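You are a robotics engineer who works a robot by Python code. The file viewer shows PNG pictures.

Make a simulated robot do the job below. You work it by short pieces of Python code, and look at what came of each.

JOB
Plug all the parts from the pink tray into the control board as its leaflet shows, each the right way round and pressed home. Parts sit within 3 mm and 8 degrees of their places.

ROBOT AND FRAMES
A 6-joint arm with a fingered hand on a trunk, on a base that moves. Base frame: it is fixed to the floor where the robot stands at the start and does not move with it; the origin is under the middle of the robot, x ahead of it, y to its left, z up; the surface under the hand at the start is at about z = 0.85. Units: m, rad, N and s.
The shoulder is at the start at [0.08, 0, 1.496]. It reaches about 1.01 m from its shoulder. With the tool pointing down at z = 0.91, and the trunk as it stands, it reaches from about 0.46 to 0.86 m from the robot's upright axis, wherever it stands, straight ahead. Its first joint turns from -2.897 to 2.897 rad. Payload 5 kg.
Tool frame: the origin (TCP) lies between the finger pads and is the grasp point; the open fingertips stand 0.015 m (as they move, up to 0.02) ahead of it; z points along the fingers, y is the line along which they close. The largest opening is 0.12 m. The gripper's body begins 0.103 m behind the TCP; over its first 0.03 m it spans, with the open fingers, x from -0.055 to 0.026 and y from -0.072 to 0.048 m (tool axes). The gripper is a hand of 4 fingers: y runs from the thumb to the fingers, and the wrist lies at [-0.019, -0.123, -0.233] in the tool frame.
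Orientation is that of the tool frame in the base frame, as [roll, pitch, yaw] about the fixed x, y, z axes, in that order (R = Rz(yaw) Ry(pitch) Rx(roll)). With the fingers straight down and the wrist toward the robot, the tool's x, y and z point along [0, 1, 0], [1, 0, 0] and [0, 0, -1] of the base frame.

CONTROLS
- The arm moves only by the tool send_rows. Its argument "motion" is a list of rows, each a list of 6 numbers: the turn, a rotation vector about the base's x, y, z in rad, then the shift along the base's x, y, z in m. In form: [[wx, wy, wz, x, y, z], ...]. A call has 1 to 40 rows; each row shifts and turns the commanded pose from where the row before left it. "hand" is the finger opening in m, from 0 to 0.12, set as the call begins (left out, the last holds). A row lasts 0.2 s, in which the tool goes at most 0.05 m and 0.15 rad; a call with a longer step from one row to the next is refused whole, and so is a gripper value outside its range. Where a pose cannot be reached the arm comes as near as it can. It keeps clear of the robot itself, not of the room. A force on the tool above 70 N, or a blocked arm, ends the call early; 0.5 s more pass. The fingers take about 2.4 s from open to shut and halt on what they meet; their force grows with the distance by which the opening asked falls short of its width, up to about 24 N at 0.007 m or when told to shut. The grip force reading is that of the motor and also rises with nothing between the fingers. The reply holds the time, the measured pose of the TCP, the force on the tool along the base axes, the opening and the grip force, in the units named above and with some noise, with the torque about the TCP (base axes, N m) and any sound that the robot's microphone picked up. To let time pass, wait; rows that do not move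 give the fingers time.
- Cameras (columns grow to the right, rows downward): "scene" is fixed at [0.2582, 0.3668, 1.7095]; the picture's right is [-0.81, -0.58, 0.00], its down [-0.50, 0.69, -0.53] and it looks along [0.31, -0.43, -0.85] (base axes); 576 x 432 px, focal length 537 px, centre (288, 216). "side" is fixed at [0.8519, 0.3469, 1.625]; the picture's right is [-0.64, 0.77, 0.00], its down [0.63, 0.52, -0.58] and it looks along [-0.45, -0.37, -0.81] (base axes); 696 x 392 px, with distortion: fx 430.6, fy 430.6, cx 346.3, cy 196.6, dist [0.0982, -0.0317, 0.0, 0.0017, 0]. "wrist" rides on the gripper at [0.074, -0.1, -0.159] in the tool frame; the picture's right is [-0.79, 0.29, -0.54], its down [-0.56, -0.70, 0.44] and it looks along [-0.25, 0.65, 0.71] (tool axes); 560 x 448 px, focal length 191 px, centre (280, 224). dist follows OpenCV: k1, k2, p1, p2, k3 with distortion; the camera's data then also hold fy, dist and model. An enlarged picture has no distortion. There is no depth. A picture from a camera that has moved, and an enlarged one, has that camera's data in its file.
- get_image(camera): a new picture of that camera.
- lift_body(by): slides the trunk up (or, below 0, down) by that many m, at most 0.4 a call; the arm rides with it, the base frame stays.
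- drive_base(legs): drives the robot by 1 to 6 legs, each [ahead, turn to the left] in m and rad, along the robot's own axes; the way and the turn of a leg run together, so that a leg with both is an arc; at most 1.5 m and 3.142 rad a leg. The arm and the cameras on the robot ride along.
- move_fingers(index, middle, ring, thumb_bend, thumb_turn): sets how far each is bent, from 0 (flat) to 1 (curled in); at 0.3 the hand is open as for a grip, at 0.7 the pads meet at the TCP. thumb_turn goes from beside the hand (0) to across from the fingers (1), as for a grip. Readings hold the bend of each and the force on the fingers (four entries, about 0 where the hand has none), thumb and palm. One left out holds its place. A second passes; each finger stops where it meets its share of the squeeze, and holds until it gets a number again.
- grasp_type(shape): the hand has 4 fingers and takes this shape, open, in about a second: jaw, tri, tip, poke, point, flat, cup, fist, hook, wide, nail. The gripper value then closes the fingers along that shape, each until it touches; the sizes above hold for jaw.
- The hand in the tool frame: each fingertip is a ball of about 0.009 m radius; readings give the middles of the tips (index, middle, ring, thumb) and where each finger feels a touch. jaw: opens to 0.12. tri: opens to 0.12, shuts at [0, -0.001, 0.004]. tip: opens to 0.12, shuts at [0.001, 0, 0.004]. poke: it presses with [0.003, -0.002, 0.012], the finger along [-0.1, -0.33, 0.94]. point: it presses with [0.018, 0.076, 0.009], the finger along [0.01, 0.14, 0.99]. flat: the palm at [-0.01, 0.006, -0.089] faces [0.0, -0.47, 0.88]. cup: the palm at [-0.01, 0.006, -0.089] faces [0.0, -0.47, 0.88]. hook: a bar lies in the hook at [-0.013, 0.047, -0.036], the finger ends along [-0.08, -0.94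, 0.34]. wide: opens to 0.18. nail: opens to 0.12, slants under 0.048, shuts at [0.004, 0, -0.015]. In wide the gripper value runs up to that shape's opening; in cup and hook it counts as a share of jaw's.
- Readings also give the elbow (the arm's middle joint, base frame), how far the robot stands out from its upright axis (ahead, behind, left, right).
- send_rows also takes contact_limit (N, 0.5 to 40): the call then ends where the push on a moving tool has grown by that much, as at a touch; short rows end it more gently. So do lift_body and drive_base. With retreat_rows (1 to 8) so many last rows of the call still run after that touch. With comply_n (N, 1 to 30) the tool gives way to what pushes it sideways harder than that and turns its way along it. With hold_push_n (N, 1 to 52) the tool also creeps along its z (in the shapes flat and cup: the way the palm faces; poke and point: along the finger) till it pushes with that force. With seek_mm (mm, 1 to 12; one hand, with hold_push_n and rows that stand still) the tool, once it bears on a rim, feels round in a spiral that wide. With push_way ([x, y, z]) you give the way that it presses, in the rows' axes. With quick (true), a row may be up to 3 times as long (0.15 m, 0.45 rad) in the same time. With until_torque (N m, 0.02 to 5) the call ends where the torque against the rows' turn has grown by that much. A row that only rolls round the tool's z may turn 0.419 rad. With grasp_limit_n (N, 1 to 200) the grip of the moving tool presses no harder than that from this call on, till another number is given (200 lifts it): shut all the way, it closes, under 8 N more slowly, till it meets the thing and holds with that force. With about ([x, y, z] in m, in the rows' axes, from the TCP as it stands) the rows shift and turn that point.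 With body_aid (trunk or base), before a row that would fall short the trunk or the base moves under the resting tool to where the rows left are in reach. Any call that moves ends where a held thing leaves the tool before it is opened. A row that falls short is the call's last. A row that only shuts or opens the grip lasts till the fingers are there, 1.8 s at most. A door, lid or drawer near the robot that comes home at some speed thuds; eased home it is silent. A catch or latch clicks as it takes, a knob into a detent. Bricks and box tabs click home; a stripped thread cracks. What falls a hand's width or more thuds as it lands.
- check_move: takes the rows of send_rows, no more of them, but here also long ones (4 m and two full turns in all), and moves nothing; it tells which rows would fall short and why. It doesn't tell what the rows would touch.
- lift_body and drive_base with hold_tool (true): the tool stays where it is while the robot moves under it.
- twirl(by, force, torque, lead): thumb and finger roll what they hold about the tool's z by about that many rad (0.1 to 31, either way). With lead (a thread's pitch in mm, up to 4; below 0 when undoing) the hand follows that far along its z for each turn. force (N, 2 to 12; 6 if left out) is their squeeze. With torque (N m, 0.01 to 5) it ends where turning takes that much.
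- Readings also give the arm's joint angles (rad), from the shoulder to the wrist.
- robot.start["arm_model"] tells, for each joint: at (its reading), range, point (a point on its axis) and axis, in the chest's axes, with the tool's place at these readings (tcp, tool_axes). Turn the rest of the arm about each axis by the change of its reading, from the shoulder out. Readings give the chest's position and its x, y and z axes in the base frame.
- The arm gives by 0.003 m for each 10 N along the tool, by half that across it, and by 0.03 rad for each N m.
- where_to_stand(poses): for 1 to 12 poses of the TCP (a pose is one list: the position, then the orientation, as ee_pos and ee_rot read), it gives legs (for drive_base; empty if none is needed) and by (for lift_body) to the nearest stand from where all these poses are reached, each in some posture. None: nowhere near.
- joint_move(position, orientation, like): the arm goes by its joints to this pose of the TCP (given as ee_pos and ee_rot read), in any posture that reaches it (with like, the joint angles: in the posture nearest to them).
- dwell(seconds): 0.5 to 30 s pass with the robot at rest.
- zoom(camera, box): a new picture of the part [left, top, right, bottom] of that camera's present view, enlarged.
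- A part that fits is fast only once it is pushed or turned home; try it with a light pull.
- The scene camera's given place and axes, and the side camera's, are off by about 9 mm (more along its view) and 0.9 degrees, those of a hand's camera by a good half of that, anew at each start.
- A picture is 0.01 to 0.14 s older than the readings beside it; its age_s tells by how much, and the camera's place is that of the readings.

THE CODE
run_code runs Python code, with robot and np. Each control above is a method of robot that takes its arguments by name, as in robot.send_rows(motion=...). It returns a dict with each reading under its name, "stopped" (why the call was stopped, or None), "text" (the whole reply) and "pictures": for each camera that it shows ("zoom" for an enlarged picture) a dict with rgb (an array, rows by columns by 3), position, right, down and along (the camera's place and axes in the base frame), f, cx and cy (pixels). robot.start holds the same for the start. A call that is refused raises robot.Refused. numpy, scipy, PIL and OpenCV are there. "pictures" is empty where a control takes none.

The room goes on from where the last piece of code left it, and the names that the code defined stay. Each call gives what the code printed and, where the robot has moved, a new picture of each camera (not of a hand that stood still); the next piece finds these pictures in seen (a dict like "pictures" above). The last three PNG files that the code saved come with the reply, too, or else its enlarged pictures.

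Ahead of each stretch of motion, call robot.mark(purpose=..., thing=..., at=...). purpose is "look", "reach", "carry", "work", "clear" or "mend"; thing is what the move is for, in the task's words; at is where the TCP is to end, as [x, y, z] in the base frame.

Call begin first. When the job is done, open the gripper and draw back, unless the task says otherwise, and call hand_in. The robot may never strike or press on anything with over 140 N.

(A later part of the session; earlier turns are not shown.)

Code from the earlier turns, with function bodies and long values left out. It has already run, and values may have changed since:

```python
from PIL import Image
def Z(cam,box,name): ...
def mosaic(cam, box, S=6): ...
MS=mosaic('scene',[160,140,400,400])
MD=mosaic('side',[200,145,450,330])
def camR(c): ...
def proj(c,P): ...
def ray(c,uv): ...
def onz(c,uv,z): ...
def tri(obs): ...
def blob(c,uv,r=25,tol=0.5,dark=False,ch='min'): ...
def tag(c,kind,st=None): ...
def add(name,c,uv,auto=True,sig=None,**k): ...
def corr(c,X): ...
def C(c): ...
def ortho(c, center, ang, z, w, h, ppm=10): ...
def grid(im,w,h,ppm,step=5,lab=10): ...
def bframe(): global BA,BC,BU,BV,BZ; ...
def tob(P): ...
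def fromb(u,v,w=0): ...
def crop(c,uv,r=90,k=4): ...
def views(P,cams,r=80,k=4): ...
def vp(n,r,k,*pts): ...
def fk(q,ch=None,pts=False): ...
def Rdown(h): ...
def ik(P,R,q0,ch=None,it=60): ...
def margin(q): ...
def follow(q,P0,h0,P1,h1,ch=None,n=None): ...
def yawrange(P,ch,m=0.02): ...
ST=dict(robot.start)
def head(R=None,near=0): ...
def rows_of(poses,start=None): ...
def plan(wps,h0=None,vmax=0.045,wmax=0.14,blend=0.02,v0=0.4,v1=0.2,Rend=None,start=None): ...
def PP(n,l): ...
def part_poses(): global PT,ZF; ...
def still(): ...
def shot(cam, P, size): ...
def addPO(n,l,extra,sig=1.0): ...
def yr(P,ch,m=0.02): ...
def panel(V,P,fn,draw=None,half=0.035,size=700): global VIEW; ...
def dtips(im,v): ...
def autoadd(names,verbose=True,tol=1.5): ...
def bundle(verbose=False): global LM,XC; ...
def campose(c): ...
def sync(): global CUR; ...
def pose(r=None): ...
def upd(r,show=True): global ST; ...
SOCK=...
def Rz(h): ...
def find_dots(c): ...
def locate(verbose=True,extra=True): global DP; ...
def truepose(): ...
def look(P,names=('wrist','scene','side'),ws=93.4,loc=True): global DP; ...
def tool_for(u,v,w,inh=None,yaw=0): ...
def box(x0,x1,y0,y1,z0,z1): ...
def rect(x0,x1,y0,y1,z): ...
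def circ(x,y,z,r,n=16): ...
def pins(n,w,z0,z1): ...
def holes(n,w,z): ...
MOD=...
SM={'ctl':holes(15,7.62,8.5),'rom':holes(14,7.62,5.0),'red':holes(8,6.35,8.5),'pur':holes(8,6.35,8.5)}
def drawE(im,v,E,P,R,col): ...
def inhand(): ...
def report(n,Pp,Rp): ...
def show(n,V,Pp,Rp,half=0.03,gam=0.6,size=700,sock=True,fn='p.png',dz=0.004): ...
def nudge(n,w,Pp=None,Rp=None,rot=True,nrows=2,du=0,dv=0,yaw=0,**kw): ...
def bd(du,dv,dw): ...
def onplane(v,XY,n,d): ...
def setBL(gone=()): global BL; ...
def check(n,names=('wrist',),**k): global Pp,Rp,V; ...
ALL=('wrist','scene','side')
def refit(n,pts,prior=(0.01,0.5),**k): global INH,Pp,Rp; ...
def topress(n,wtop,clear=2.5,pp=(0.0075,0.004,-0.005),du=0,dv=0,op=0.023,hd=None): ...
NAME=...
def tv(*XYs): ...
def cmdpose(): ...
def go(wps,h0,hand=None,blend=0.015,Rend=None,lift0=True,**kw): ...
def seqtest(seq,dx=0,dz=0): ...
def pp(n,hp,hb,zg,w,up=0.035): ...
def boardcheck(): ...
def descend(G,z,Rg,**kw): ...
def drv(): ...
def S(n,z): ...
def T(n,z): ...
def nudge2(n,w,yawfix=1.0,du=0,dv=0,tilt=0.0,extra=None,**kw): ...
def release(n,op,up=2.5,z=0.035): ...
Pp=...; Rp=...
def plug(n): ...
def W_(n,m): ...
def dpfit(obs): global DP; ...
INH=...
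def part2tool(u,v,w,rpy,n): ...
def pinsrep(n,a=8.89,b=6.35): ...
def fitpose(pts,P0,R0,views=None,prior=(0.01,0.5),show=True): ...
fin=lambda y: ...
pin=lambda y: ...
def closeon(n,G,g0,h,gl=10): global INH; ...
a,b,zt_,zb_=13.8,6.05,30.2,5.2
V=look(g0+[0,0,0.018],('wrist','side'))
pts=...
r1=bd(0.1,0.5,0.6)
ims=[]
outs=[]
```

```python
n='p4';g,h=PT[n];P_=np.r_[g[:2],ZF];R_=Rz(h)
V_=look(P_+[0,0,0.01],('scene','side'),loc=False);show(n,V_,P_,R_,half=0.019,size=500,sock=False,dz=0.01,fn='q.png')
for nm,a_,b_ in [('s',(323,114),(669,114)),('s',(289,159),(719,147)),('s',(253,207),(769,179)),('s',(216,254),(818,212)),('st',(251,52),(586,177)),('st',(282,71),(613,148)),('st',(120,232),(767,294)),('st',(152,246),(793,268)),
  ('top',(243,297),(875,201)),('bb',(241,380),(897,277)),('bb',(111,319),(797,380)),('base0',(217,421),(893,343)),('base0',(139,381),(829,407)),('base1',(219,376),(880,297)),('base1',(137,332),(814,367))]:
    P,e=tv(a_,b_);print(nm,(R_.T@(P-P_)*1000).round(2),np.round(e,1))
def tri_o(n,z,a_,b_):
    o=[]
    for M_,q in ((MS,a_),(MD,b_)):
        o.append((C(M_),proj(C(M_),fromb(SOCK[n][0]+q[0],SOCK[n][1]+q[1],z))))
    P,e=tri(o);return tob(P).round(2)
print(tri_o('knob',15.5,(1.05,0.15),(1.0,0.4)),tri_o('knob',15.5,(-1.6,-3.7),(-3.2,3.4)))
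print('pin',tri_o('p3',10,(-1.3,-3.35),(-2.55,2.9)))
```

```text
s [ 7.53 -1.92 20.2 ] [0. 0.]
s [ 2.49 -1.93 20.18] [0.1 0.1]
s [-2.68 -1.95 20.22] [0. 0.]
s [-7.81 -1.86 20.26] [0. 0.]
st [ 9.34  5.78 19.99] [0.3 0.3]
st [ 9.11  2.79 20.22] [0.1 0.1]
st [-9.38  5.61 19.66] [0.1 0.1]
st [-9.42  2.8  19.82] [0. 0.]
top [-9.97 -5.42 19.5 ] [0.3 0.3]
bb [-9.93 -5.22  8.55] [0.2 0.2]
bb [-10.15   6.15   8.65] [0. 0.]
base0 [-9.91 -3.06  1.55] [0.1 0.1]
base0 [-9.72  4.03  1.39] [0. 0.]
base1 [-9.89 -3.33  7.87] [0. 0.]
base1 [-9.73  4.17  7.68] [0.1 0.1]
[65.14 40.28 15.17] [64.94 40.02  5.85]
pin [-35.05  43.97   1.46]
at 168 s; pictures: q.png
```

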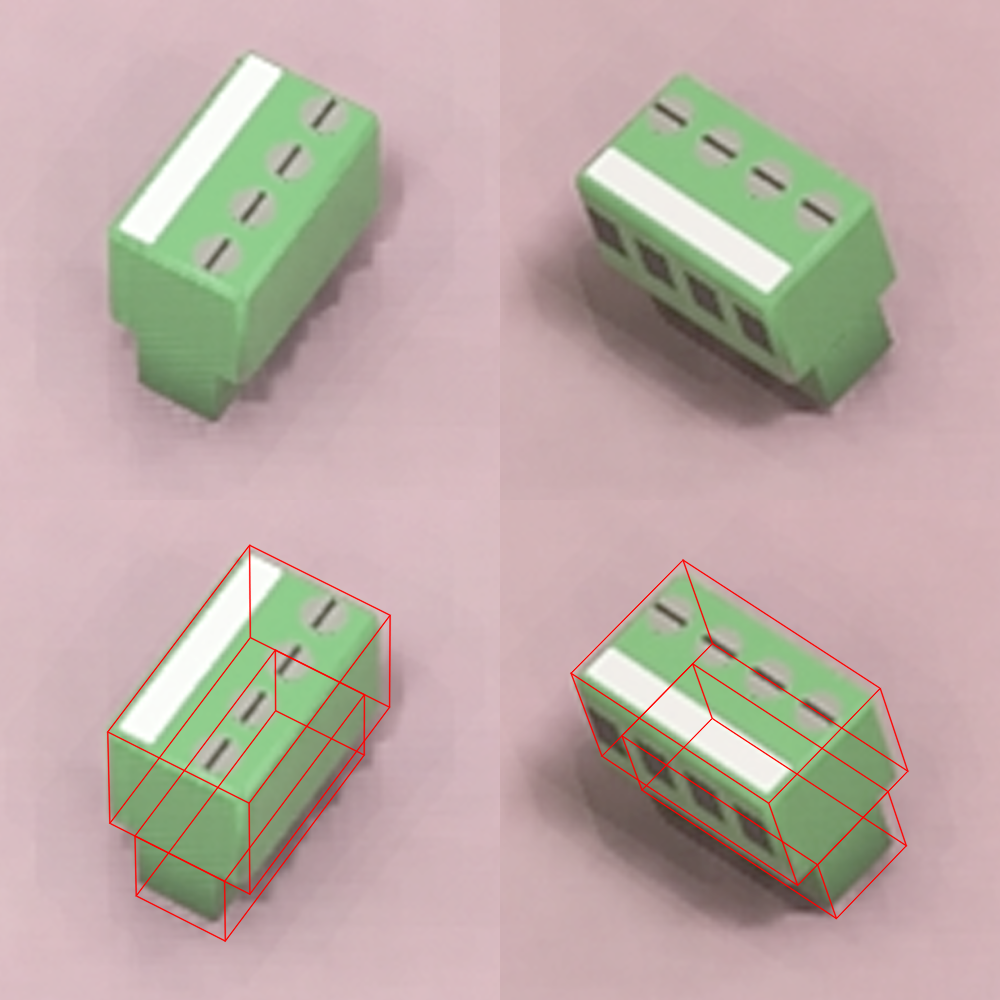

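```python
SOCK['knob']=(65,40)
for n,k in (('p2',2),('p3',3),('p4',4)):
    A=k*2.54
    MOD[n]=box(-A,A,-5.9,5.9,8,20)+box(-A+0.3,A-0.3,-3.7,3.7,0,8)+rect(-A+0.8,A-0.8,2.35,5.25,20.1)+[(((i-(k-1)/2)*5.08-1.5,-2.35,20.2),((i-(k-1)/2)*5.08+1.5,-2.35,20.2)) for i in range(k)]
    SM[n]=rect(-A-1.9,A+1.9,-5.8,5.8,10)+rect(-A-1.1,A+1.1,-4.9,4.9,10)
    g,h=PT[n];PT[n]=(g+Rz(h)@np.array([-0.0001,0.00045,0]),h)
SM['knob']=circ(0,0,15.2,2.2)+rect(-6,6,-6,6,6)
seqs={'knob':[(S('rel2',0.945),-15),(T('knob',0.92),76),(T('knob',0.868),76),(T('knob',0.93),76),(S('knob',0.93),76),(S('knob',0.882),76)],
'p4':[(T('p4',0.93),92),(T('p4',0.872),92),(S('p4',0.93),76),(S('p4',0.882),76)],
'p2A':[(T('p2',0.92),28),(T('p2',0.872),28),(T('p2',0.94),20),(S('p2',0.94),-90),(S('p2',0.91),-105),(S('p2',0.882),-105)],
'p3':[(T('p3',0.93),-99),(T('p3',0.872),-99),(S('p3',0.94),-15),(S('p3',0.882),-15)]}
for dz in (0,0.02,0.04):
    print('dz',dz)
    for k,s in seqs.items(): print('  ',k,seqtest(s,0,dz)[:140])
print(ST['chest position'])
```

```text
dz 0
   knob every row is in reach
   p4 would fall short: row 3 (row 3: the arm is stretched; short by 0.017 m and 0.0 rad; another posture of the arm reaches the last pose; with b
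   p2A every row is in reach
   p3 every row is in reach
dz 0.02
   knob every row is in reach
   p4 would fall short: row 3 (row 3: the arm is stretched; short by 0.038 m and 0.0 rad; another posture of the arm reaches the last pose; with b
   p2A every row is in reach
   p3 every row is in reach
dz 0.04
   knob every row is in reach
   p4 would fall short: row 3 (row 3: the arm is stretched; short by 0.059 m and 0.0 rad; another posture of the arm reaches the last pose; with b
   p2A would fall short: row 7 (row 7: the arm is stretched; short by 0.017 m and 0.0 rad; the last pose is in reach with the trunk moved by -0.05 
   p3 every row is in reach
[-0.0557, 0.0008, 1.4788]
at 168 s; pictures: scene, wrist, side
```

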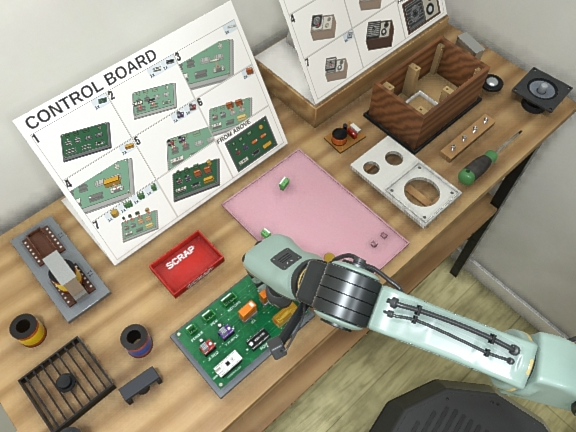

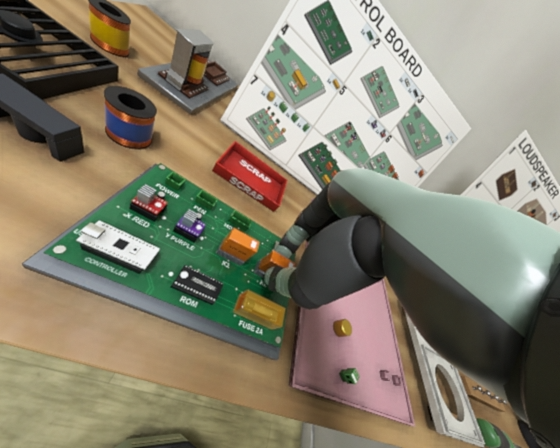

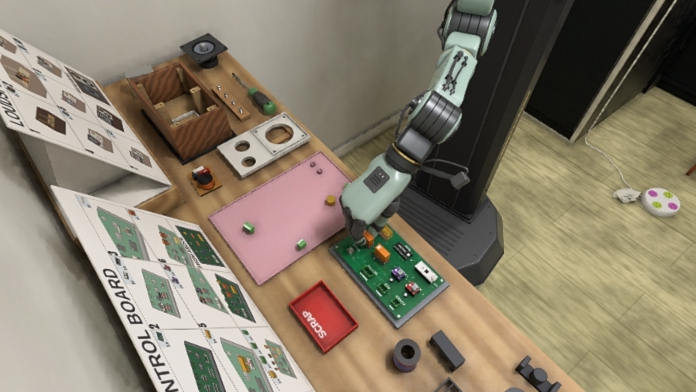

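```python
print(seqtest([(T('p4',0.93),-88),(T('p4',0.872),-88),(S('p4',0.93),-105),(S('p4',0.882),-105)]))
def release(n,op,up=None,z=0.035):
    Pt,Rt=truepose();F=np.array(ST['contact_force']);up=0.5*max(F[2],0)+1.0 if up is None else up
    robot.mark(purpose='clear',thing=NAME[n],at=(Pt+[0,0,z]).tolist())
    upd(robot.send_rows(motion=[bd(0,0,up*0.65),bd(0,0,up*0.35),[0]*6],hand=op))
g,h=PT['knob'];g0=np.r_[g[:2],ZF]
hg=70.0;Rg=Rdown(hg)
G=g0-Rg@np.array([0.001,-0.0008,0]);G[2]=0.8701
Pt,Rt=truepose()
wps=[(np.r_[Pt[:2],0.94],-10),(G+[0,0.005,0.055],hg-12),(G+[0,0,0.026],hg)]
t=robot.check_move(motion=rows_of(plan(wps,h0=-15,blend=0.02)))['text'].split('\n')[0];print(t)
if 'every row' in t:
    release('rel2',0.021)
    DP=np.zeros(6)
    robot.mark(purpose='reach',thing='SPEED knob',at=G.tolist())
    go(wps,-15,blend=0.02,hand=0.028)
    V=look(g0+[0,0,0.01],ALL);Pt,Rt=truepose();print(Pt-G);show('knob',V,g0,Rz(h),half=0.03,size=660,sock=False,dz=0.015)
```

```text
would fall short: row 3 (row 3: joint 5 at its end (1 is at the shoulder); short by 0.047 m and 0.052 rad; another posture of the arm reaches the last pose; with body_aid
every row is in reach
t 169.0 P [0.4937 0.0934 0.8973] ee-P [ 0.2 -0.2 -0. ] head -15.37 tilt [ 4.32 -1.93] F [-0.4, 0.2, 0.3] M [0.01, -0.03, -0.01] open 0.0189 grip 0.0 ff [0.0, 0.0, 0.1, 0.0, 0.0, 0.0] stopped None []
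14 rows every row is in reach
t 172.1 P [ 0.4576 -0.0332  0.8957] ee-P [-0.8  1.8 -0.3] head 70.38 tilt [-0.26  0.29] F [0.4, -0.2, -0.2] M [0.0, -0.03, -0.04] open 0.0307 grip 0.1 ff [0.1, 0.0, 0.1, 0.1, 0.0, 0.0] stopped None []
locate n 3 median px 0.16 bad 0 dpose [ 0.8 -1.  -0.   0.9  0.2  0.5]
[ 0.0007 -0.0004  0.026 ]
at 172 s; pictures: scene, wrist, side, p.png
```

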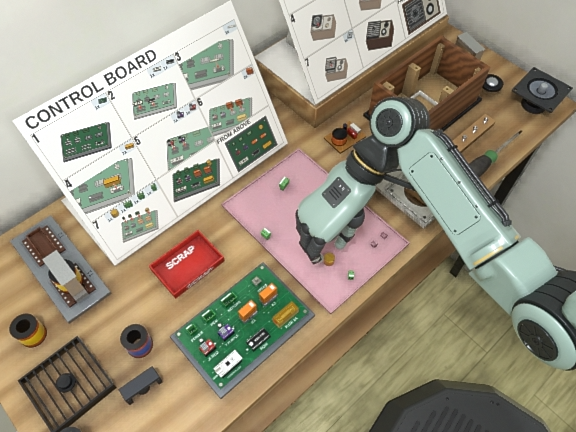

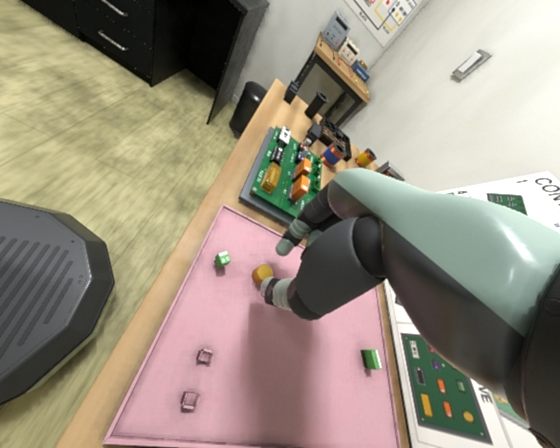

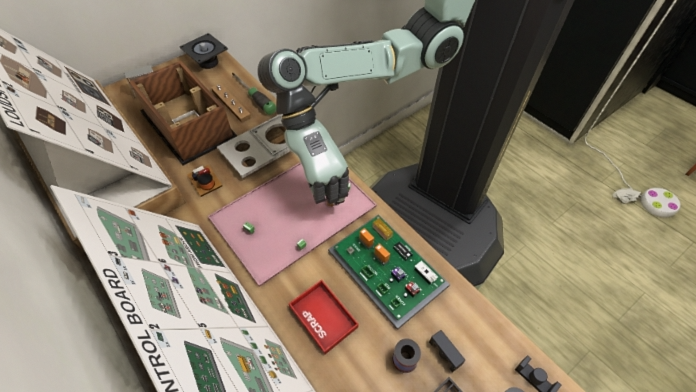

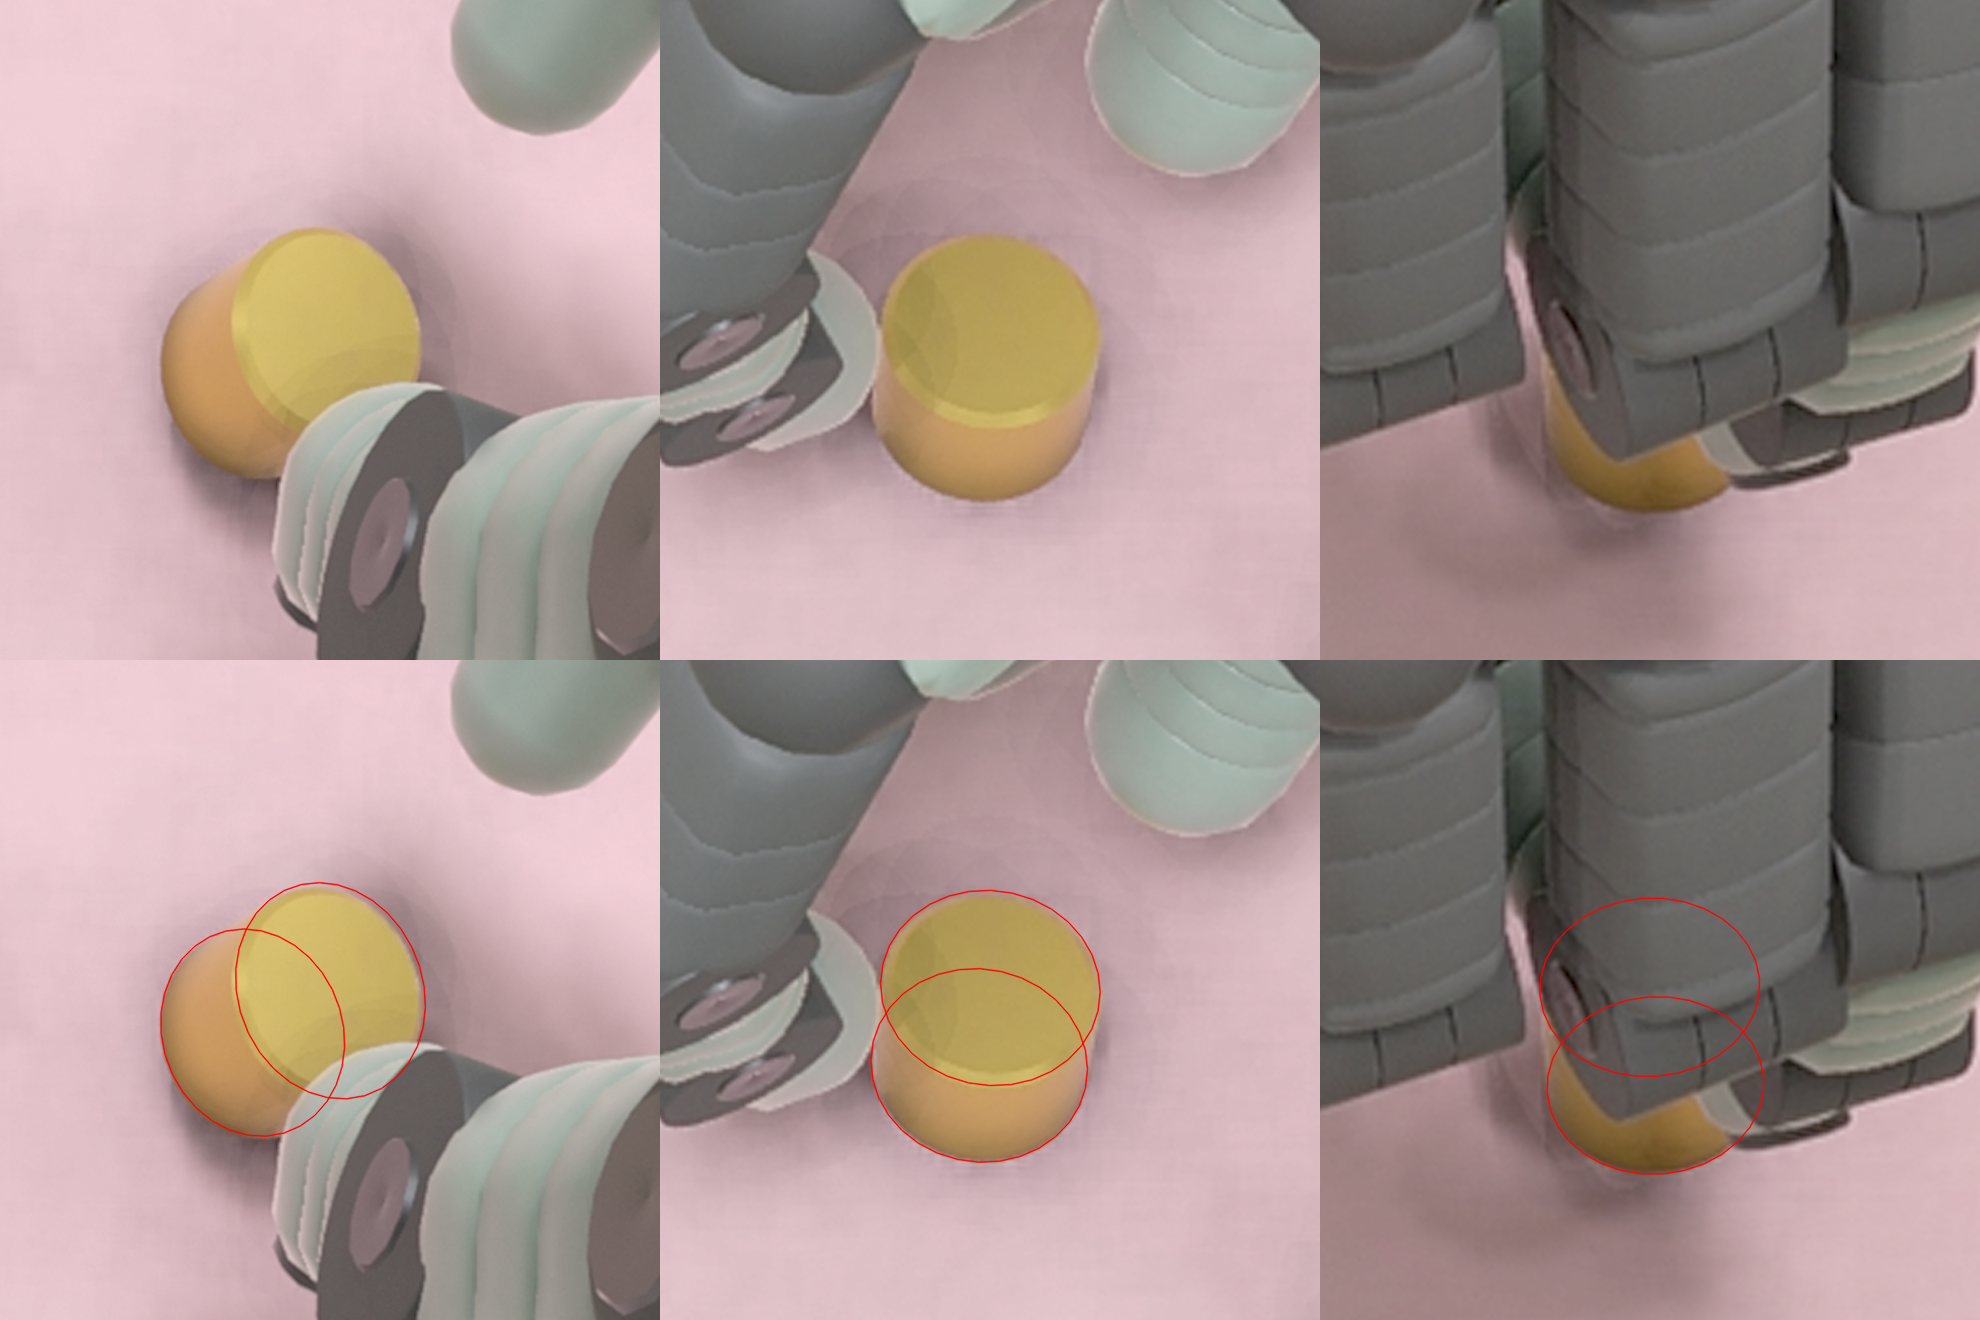

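```python
MOD['knob']=circ(0,0,14.7,10,32)+circ(0,0,0,10,32)+circ(0,0,15.9,8.8,32)
descend(G,G[2]+0.0002,Rg,hand=0.026,contact_limit=3)
locate();Pt,Rt=truepose();e=Rg.T@(Pt-G)*1000;print(e.round(2),ST['fingertips'])
V=look(g0+[0,0,0.01],('wrist','scene'));show('knob',V,g0,Rz(h),half=0.025,size=700,sock=False,dz=0.01)
```

```text
t 173.7 P [ 0.4578 -0.0319  0.8715] ee-P [-0.4 -0.4 -1.6] head 69.91 tilt [ 0.03 -0.25] F [0.0, 0.2, -0.2] M [0.01, -0.02, 0.02] open 0.0243 grip 0.1 ff [0.0, 0.0, 0.1, 0.1, 0.1, 0.0] stopped None []
locate n 4 median px 0.17 bad 1 dpose [ 0.2 -0.9  0.6  0.4 -1.1 -1.4]
[-0.5  -0.28  0.  ] [[0.0011, 0.0219, 0.0051], [-0.0109, -0.0037, -0.0559], [-0.0321, -0.0073, -0.0645], [-0.0007, -0.0232, 0.0037]]
locate n 4 median px 0.17 bad 1 dpose [ 0.3 -0.9  0.6  0.4 -1.1 -1.4]
at 174 s; pictures: scene, wrist, side, p.png
```

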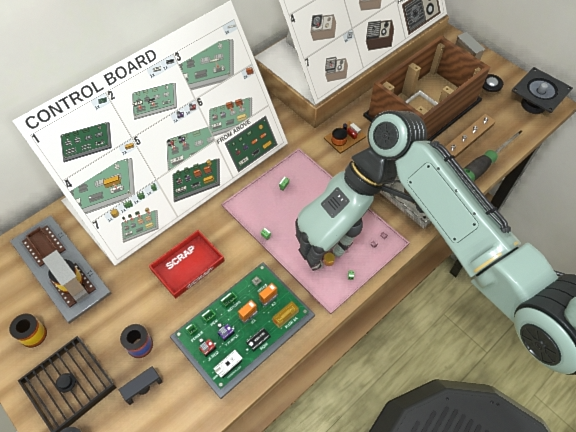

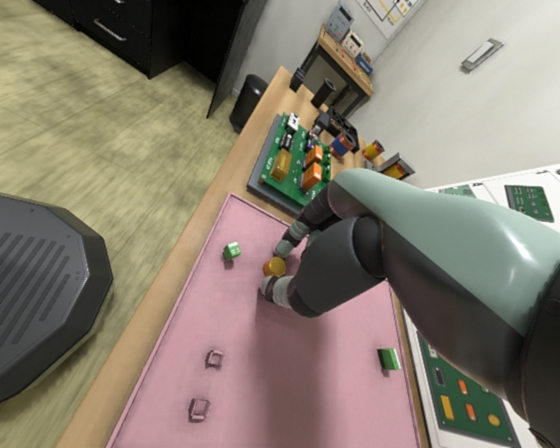

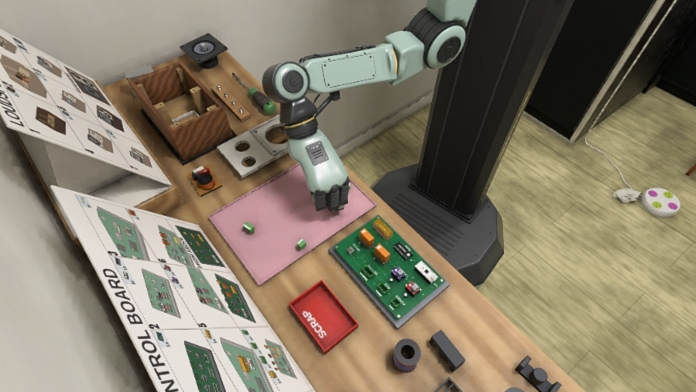

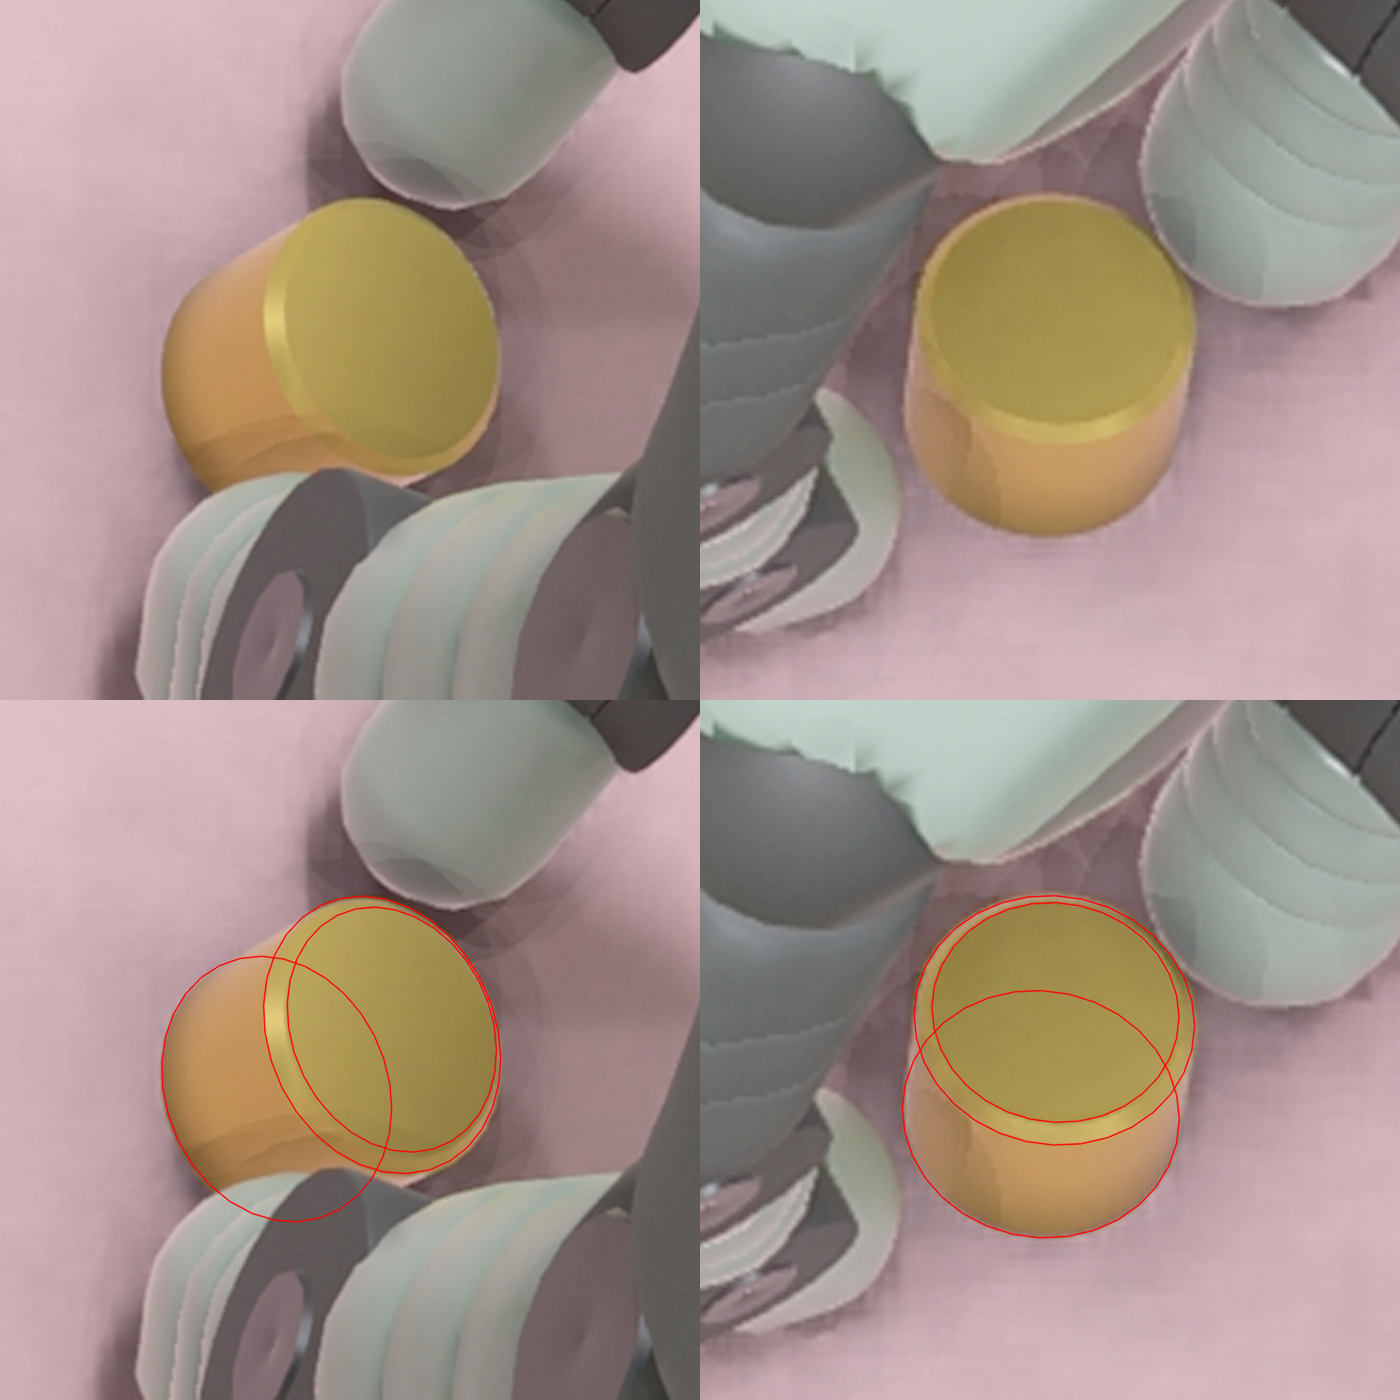

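```python
G=G+Rg@np.array([0.0003,0,0])
closeon('knob',G,g0,h,10)
check('knob',('wrist','scene'),half=0.025,sock=False,dz=0.01)
```

```text
t 175.5 P [ 0.4568 -0.0326  0.8704] ee-P [-0.2  0.5  0.1] head 69.75 tilt [ 0.06 -0.25] F [-0.7, 0.6, 0.3] M [-0.03, 0.0, -0.01] open 0.0143 grip 10.0 ff [8.8, 0.0, 0.0, 0.0, 8.9, 0.1] stopped None ['mean force: [0.01, 0.08, 0.04]', 'touch: [[0.001, 0.0105, 0.0056], -, -, [0.0014, -0.0101, 0.003]]']
[[0.0027, 0.0166, 0.0053], [-0.0109, -0.0036, -0.0683], [-0.0329, -0.0063, -0.0762], [-0.0004, -0.0178, 0.0028]]
locate: too few 2
[ 0.0695 -0.3479 17.241 ]
locate n 3 median px 0.12 bad 1 dpose [-0.3  0.1  3.1  0.4  0.  -0.1]
knob du,dv,w (mm) [127.99 -48.78 -18.22] roll,pitch,yaw [-0.  -0.   0.2]
at 176 s; pictures: scene, wrist, side, p.png
```

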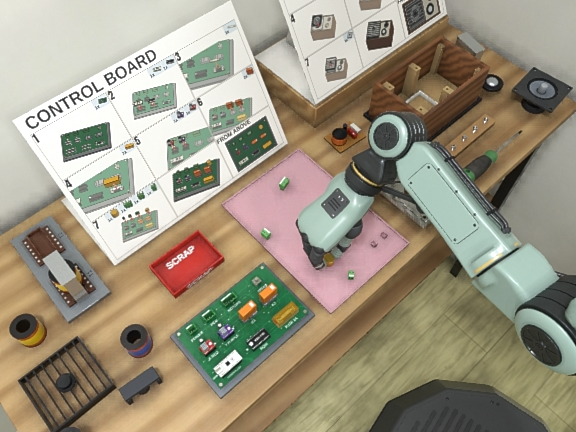

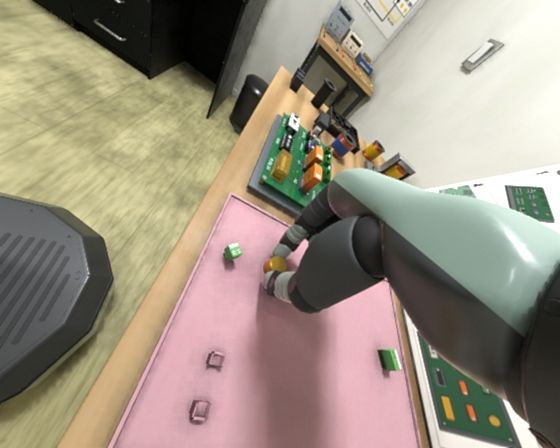

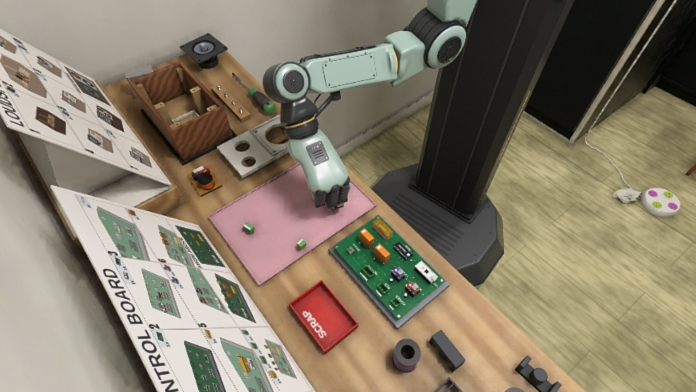

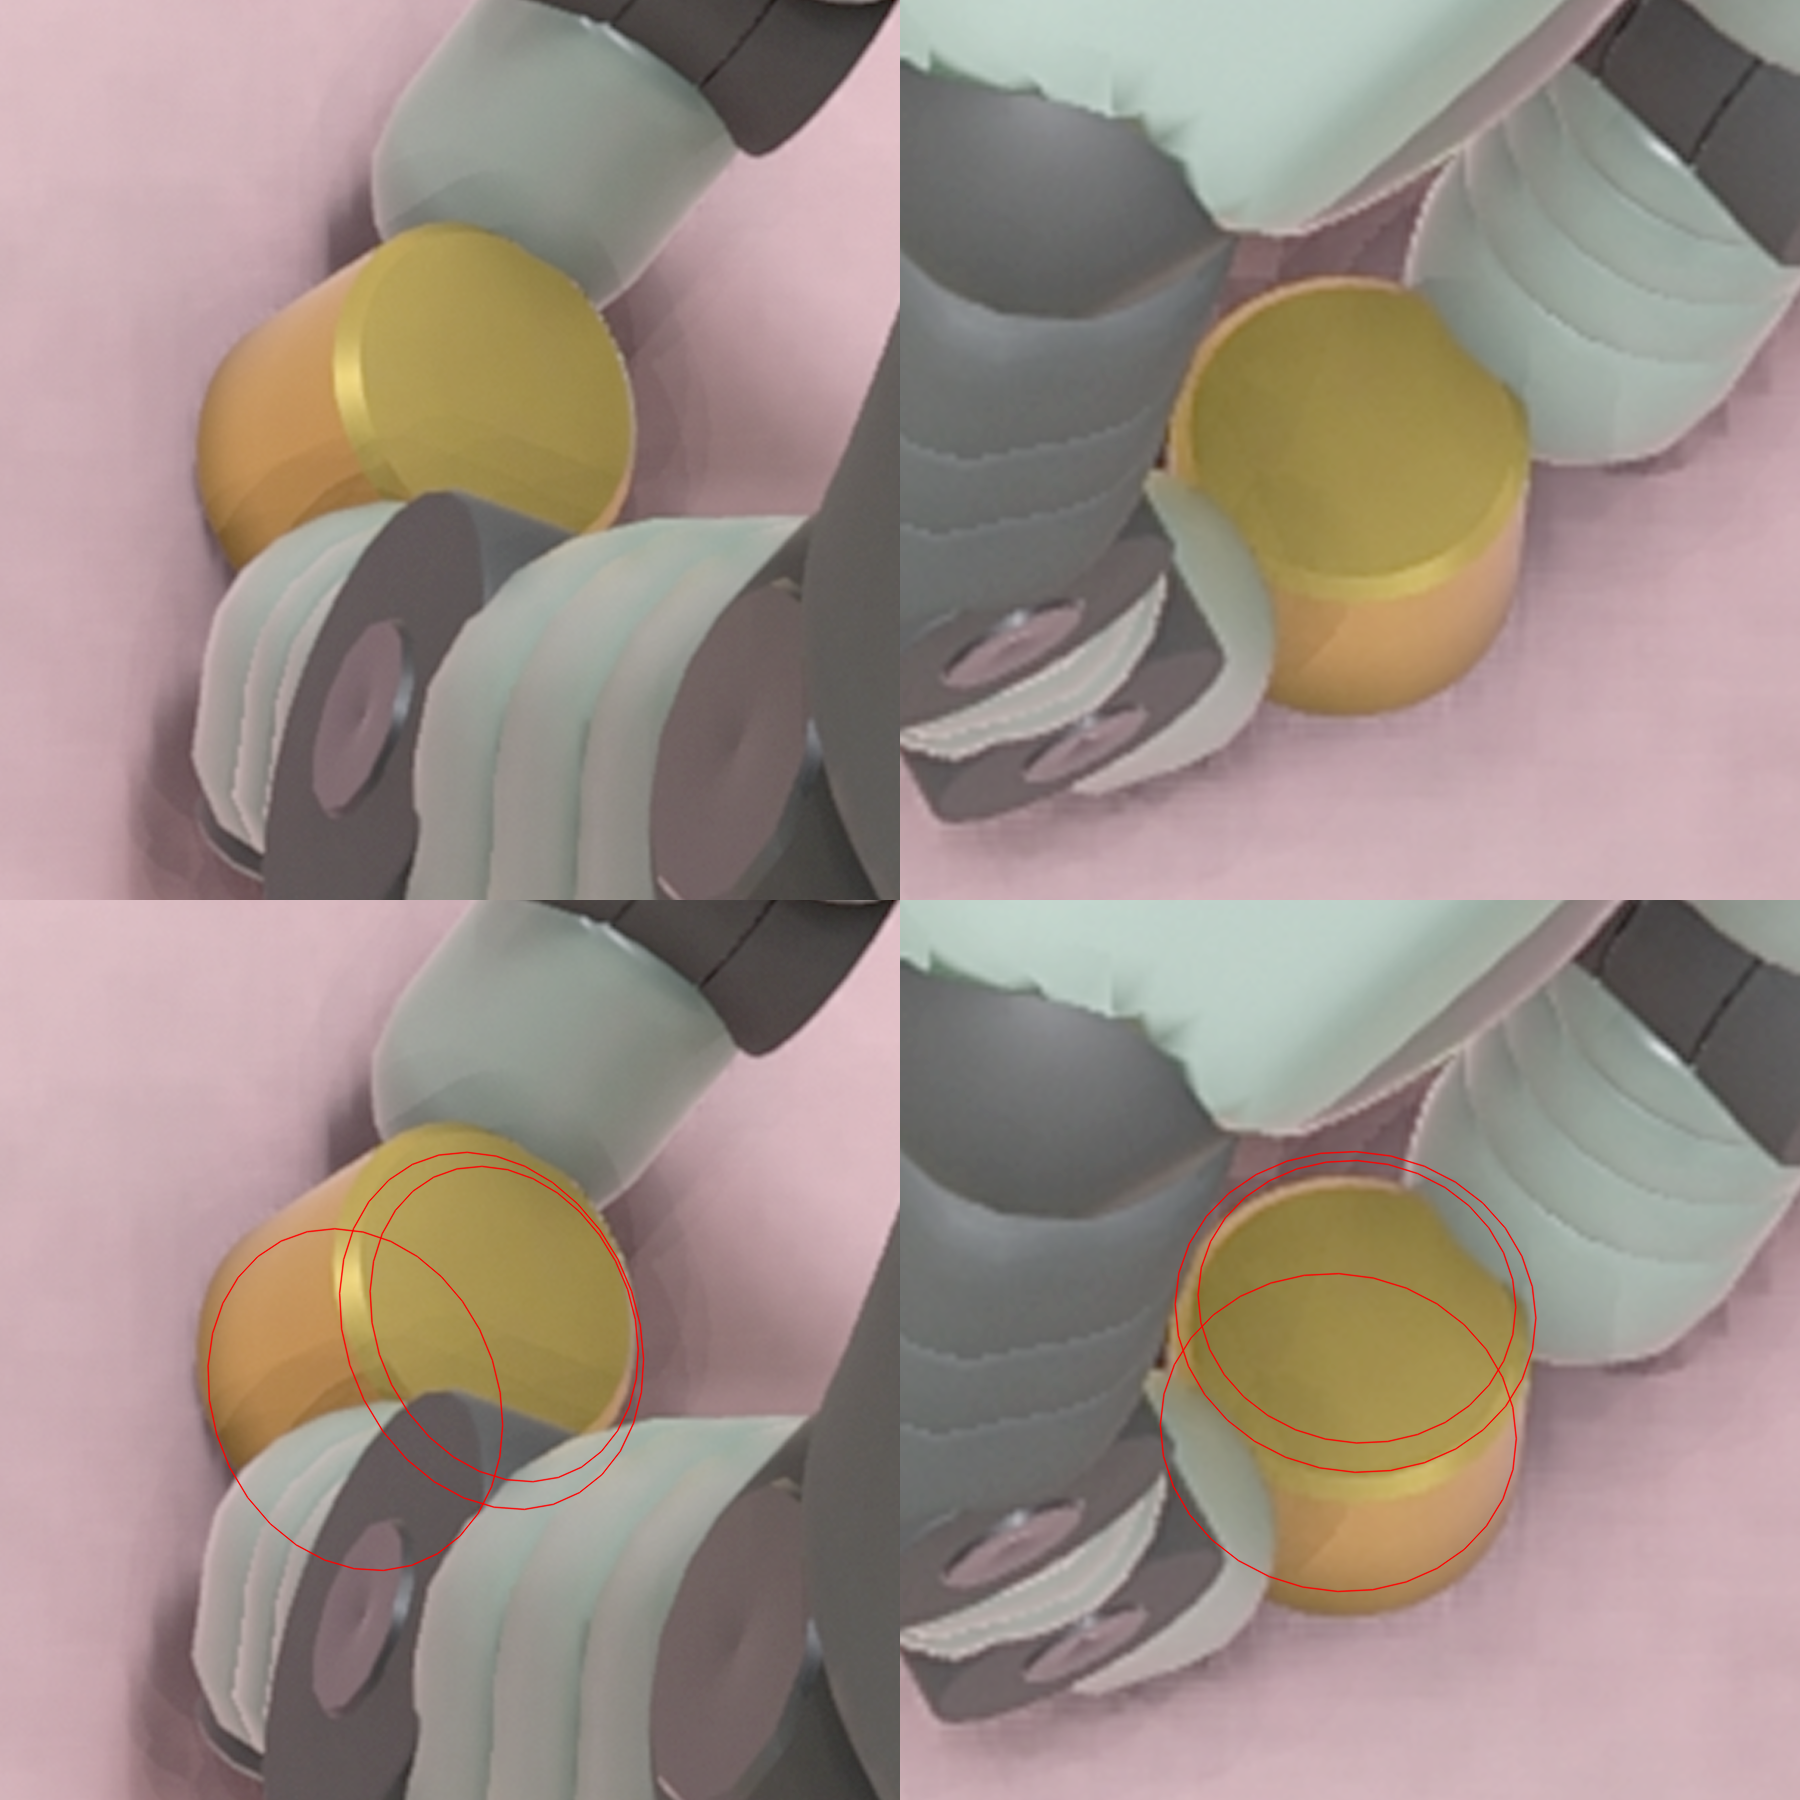

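```python
Pt,Rt=truepose();print(Pt,DP)
INH=(np.array([0.0013,0.0003,0.0172]),INH[1])
check('knob',('wrist','scene','side'),half=0.025,sock=False,dz=0.008)
print(tool_for(*SOCK['knob'],18), head(tool_for(*SOCK['knob'],18)[1]))
print(tob(Pt))
```

```text
[ 0.4572 -0.0326  0.8703] [-0.0003  0.0001  0.0031  0.0004  0.     -0.0001]
locate n 3 median px 0.13 bad 1 dpose [-0.3  0.1  3.1  0.4  0.  -0.1]
knob du,dv,w (mm) [127.17 -49.9  -18.19] roll,pitch,yaw [-0.  -0.   0.2]
(array([0.5316, 0.082 , 0.9065]), array([[-0.9378,  0.3473,  0.0011],
       [ 0.3473,  0.9378, -0.0043],
       [-0.0025, -0.0037, -1.    ]])) 69.67895106671588
[192.5843  -8.6927  -0.9821]
at 176 s; pictures: p.png
```

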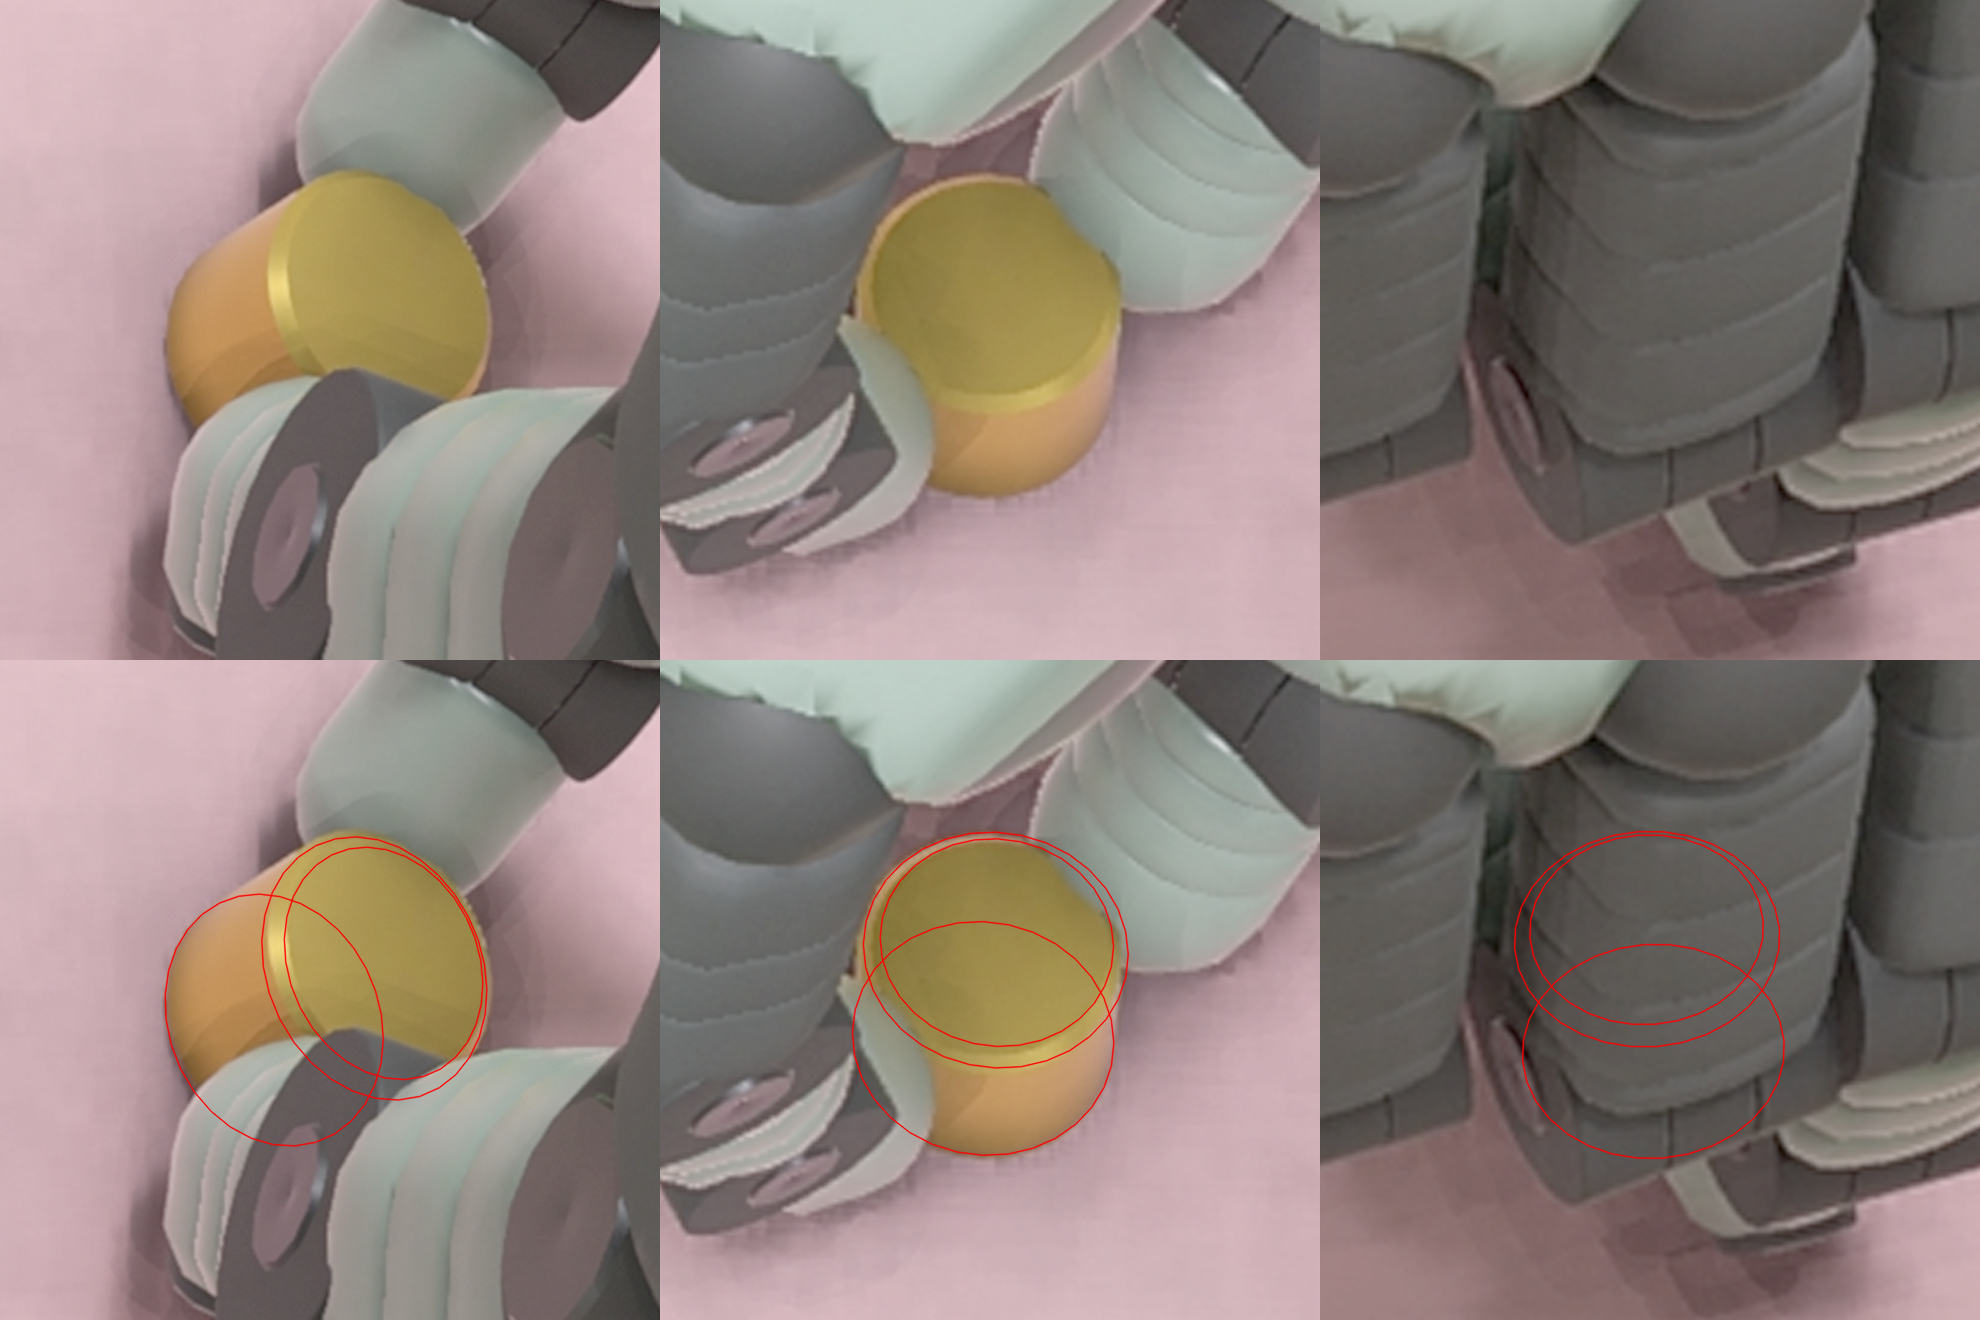

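```python
n='knob'
G,Rg=tool_for(*SOCK[n],18.5);Pt,Rt=truepose()
robot.mark(purpose='carry',thing=NAME[n],at=tool_for(*SOCK[n],7)[0].tolist())
go([(np.r_[Pt[:2],0.922],70),(np.r_[G[:2],0.925],70),(G,head(Rg,near=70))],70,blend=0.02,Rend=Rg)
check(n,('wrist','scene','side'),half=0.028,dz=0.002)
```

```text
7 rows every row is in reach
t 177.6 P [0.5313 0.082  0.9053] ee-P [-1.5  0.5  1.6] head 69.37 tilt [-0.01 -0.24] F [0.0, -0.5, 0.2] M [-0.02, 0.02, 0.01] open 0.0138 grip 9.7 ff [8.9, 0.1, 0.0, 0.0, 8.9, 0.1] stopped None ['touch: [[0.0005, 0.0103, 0.0061], -, -, [0.0005, -0.0102, 0.004]]']
locate n 20 median px 0.12 bad 1 dpose [-1.2 -0.5  2.3  0.4 -0.1  0.4]
knob du,dv,w (mm) [ 0.02  0.16 17.18] roll,pitch,yaw [-0.  -0.1 -0.2]
at 178 s; pictures: scene, wrist, side, p.png
```

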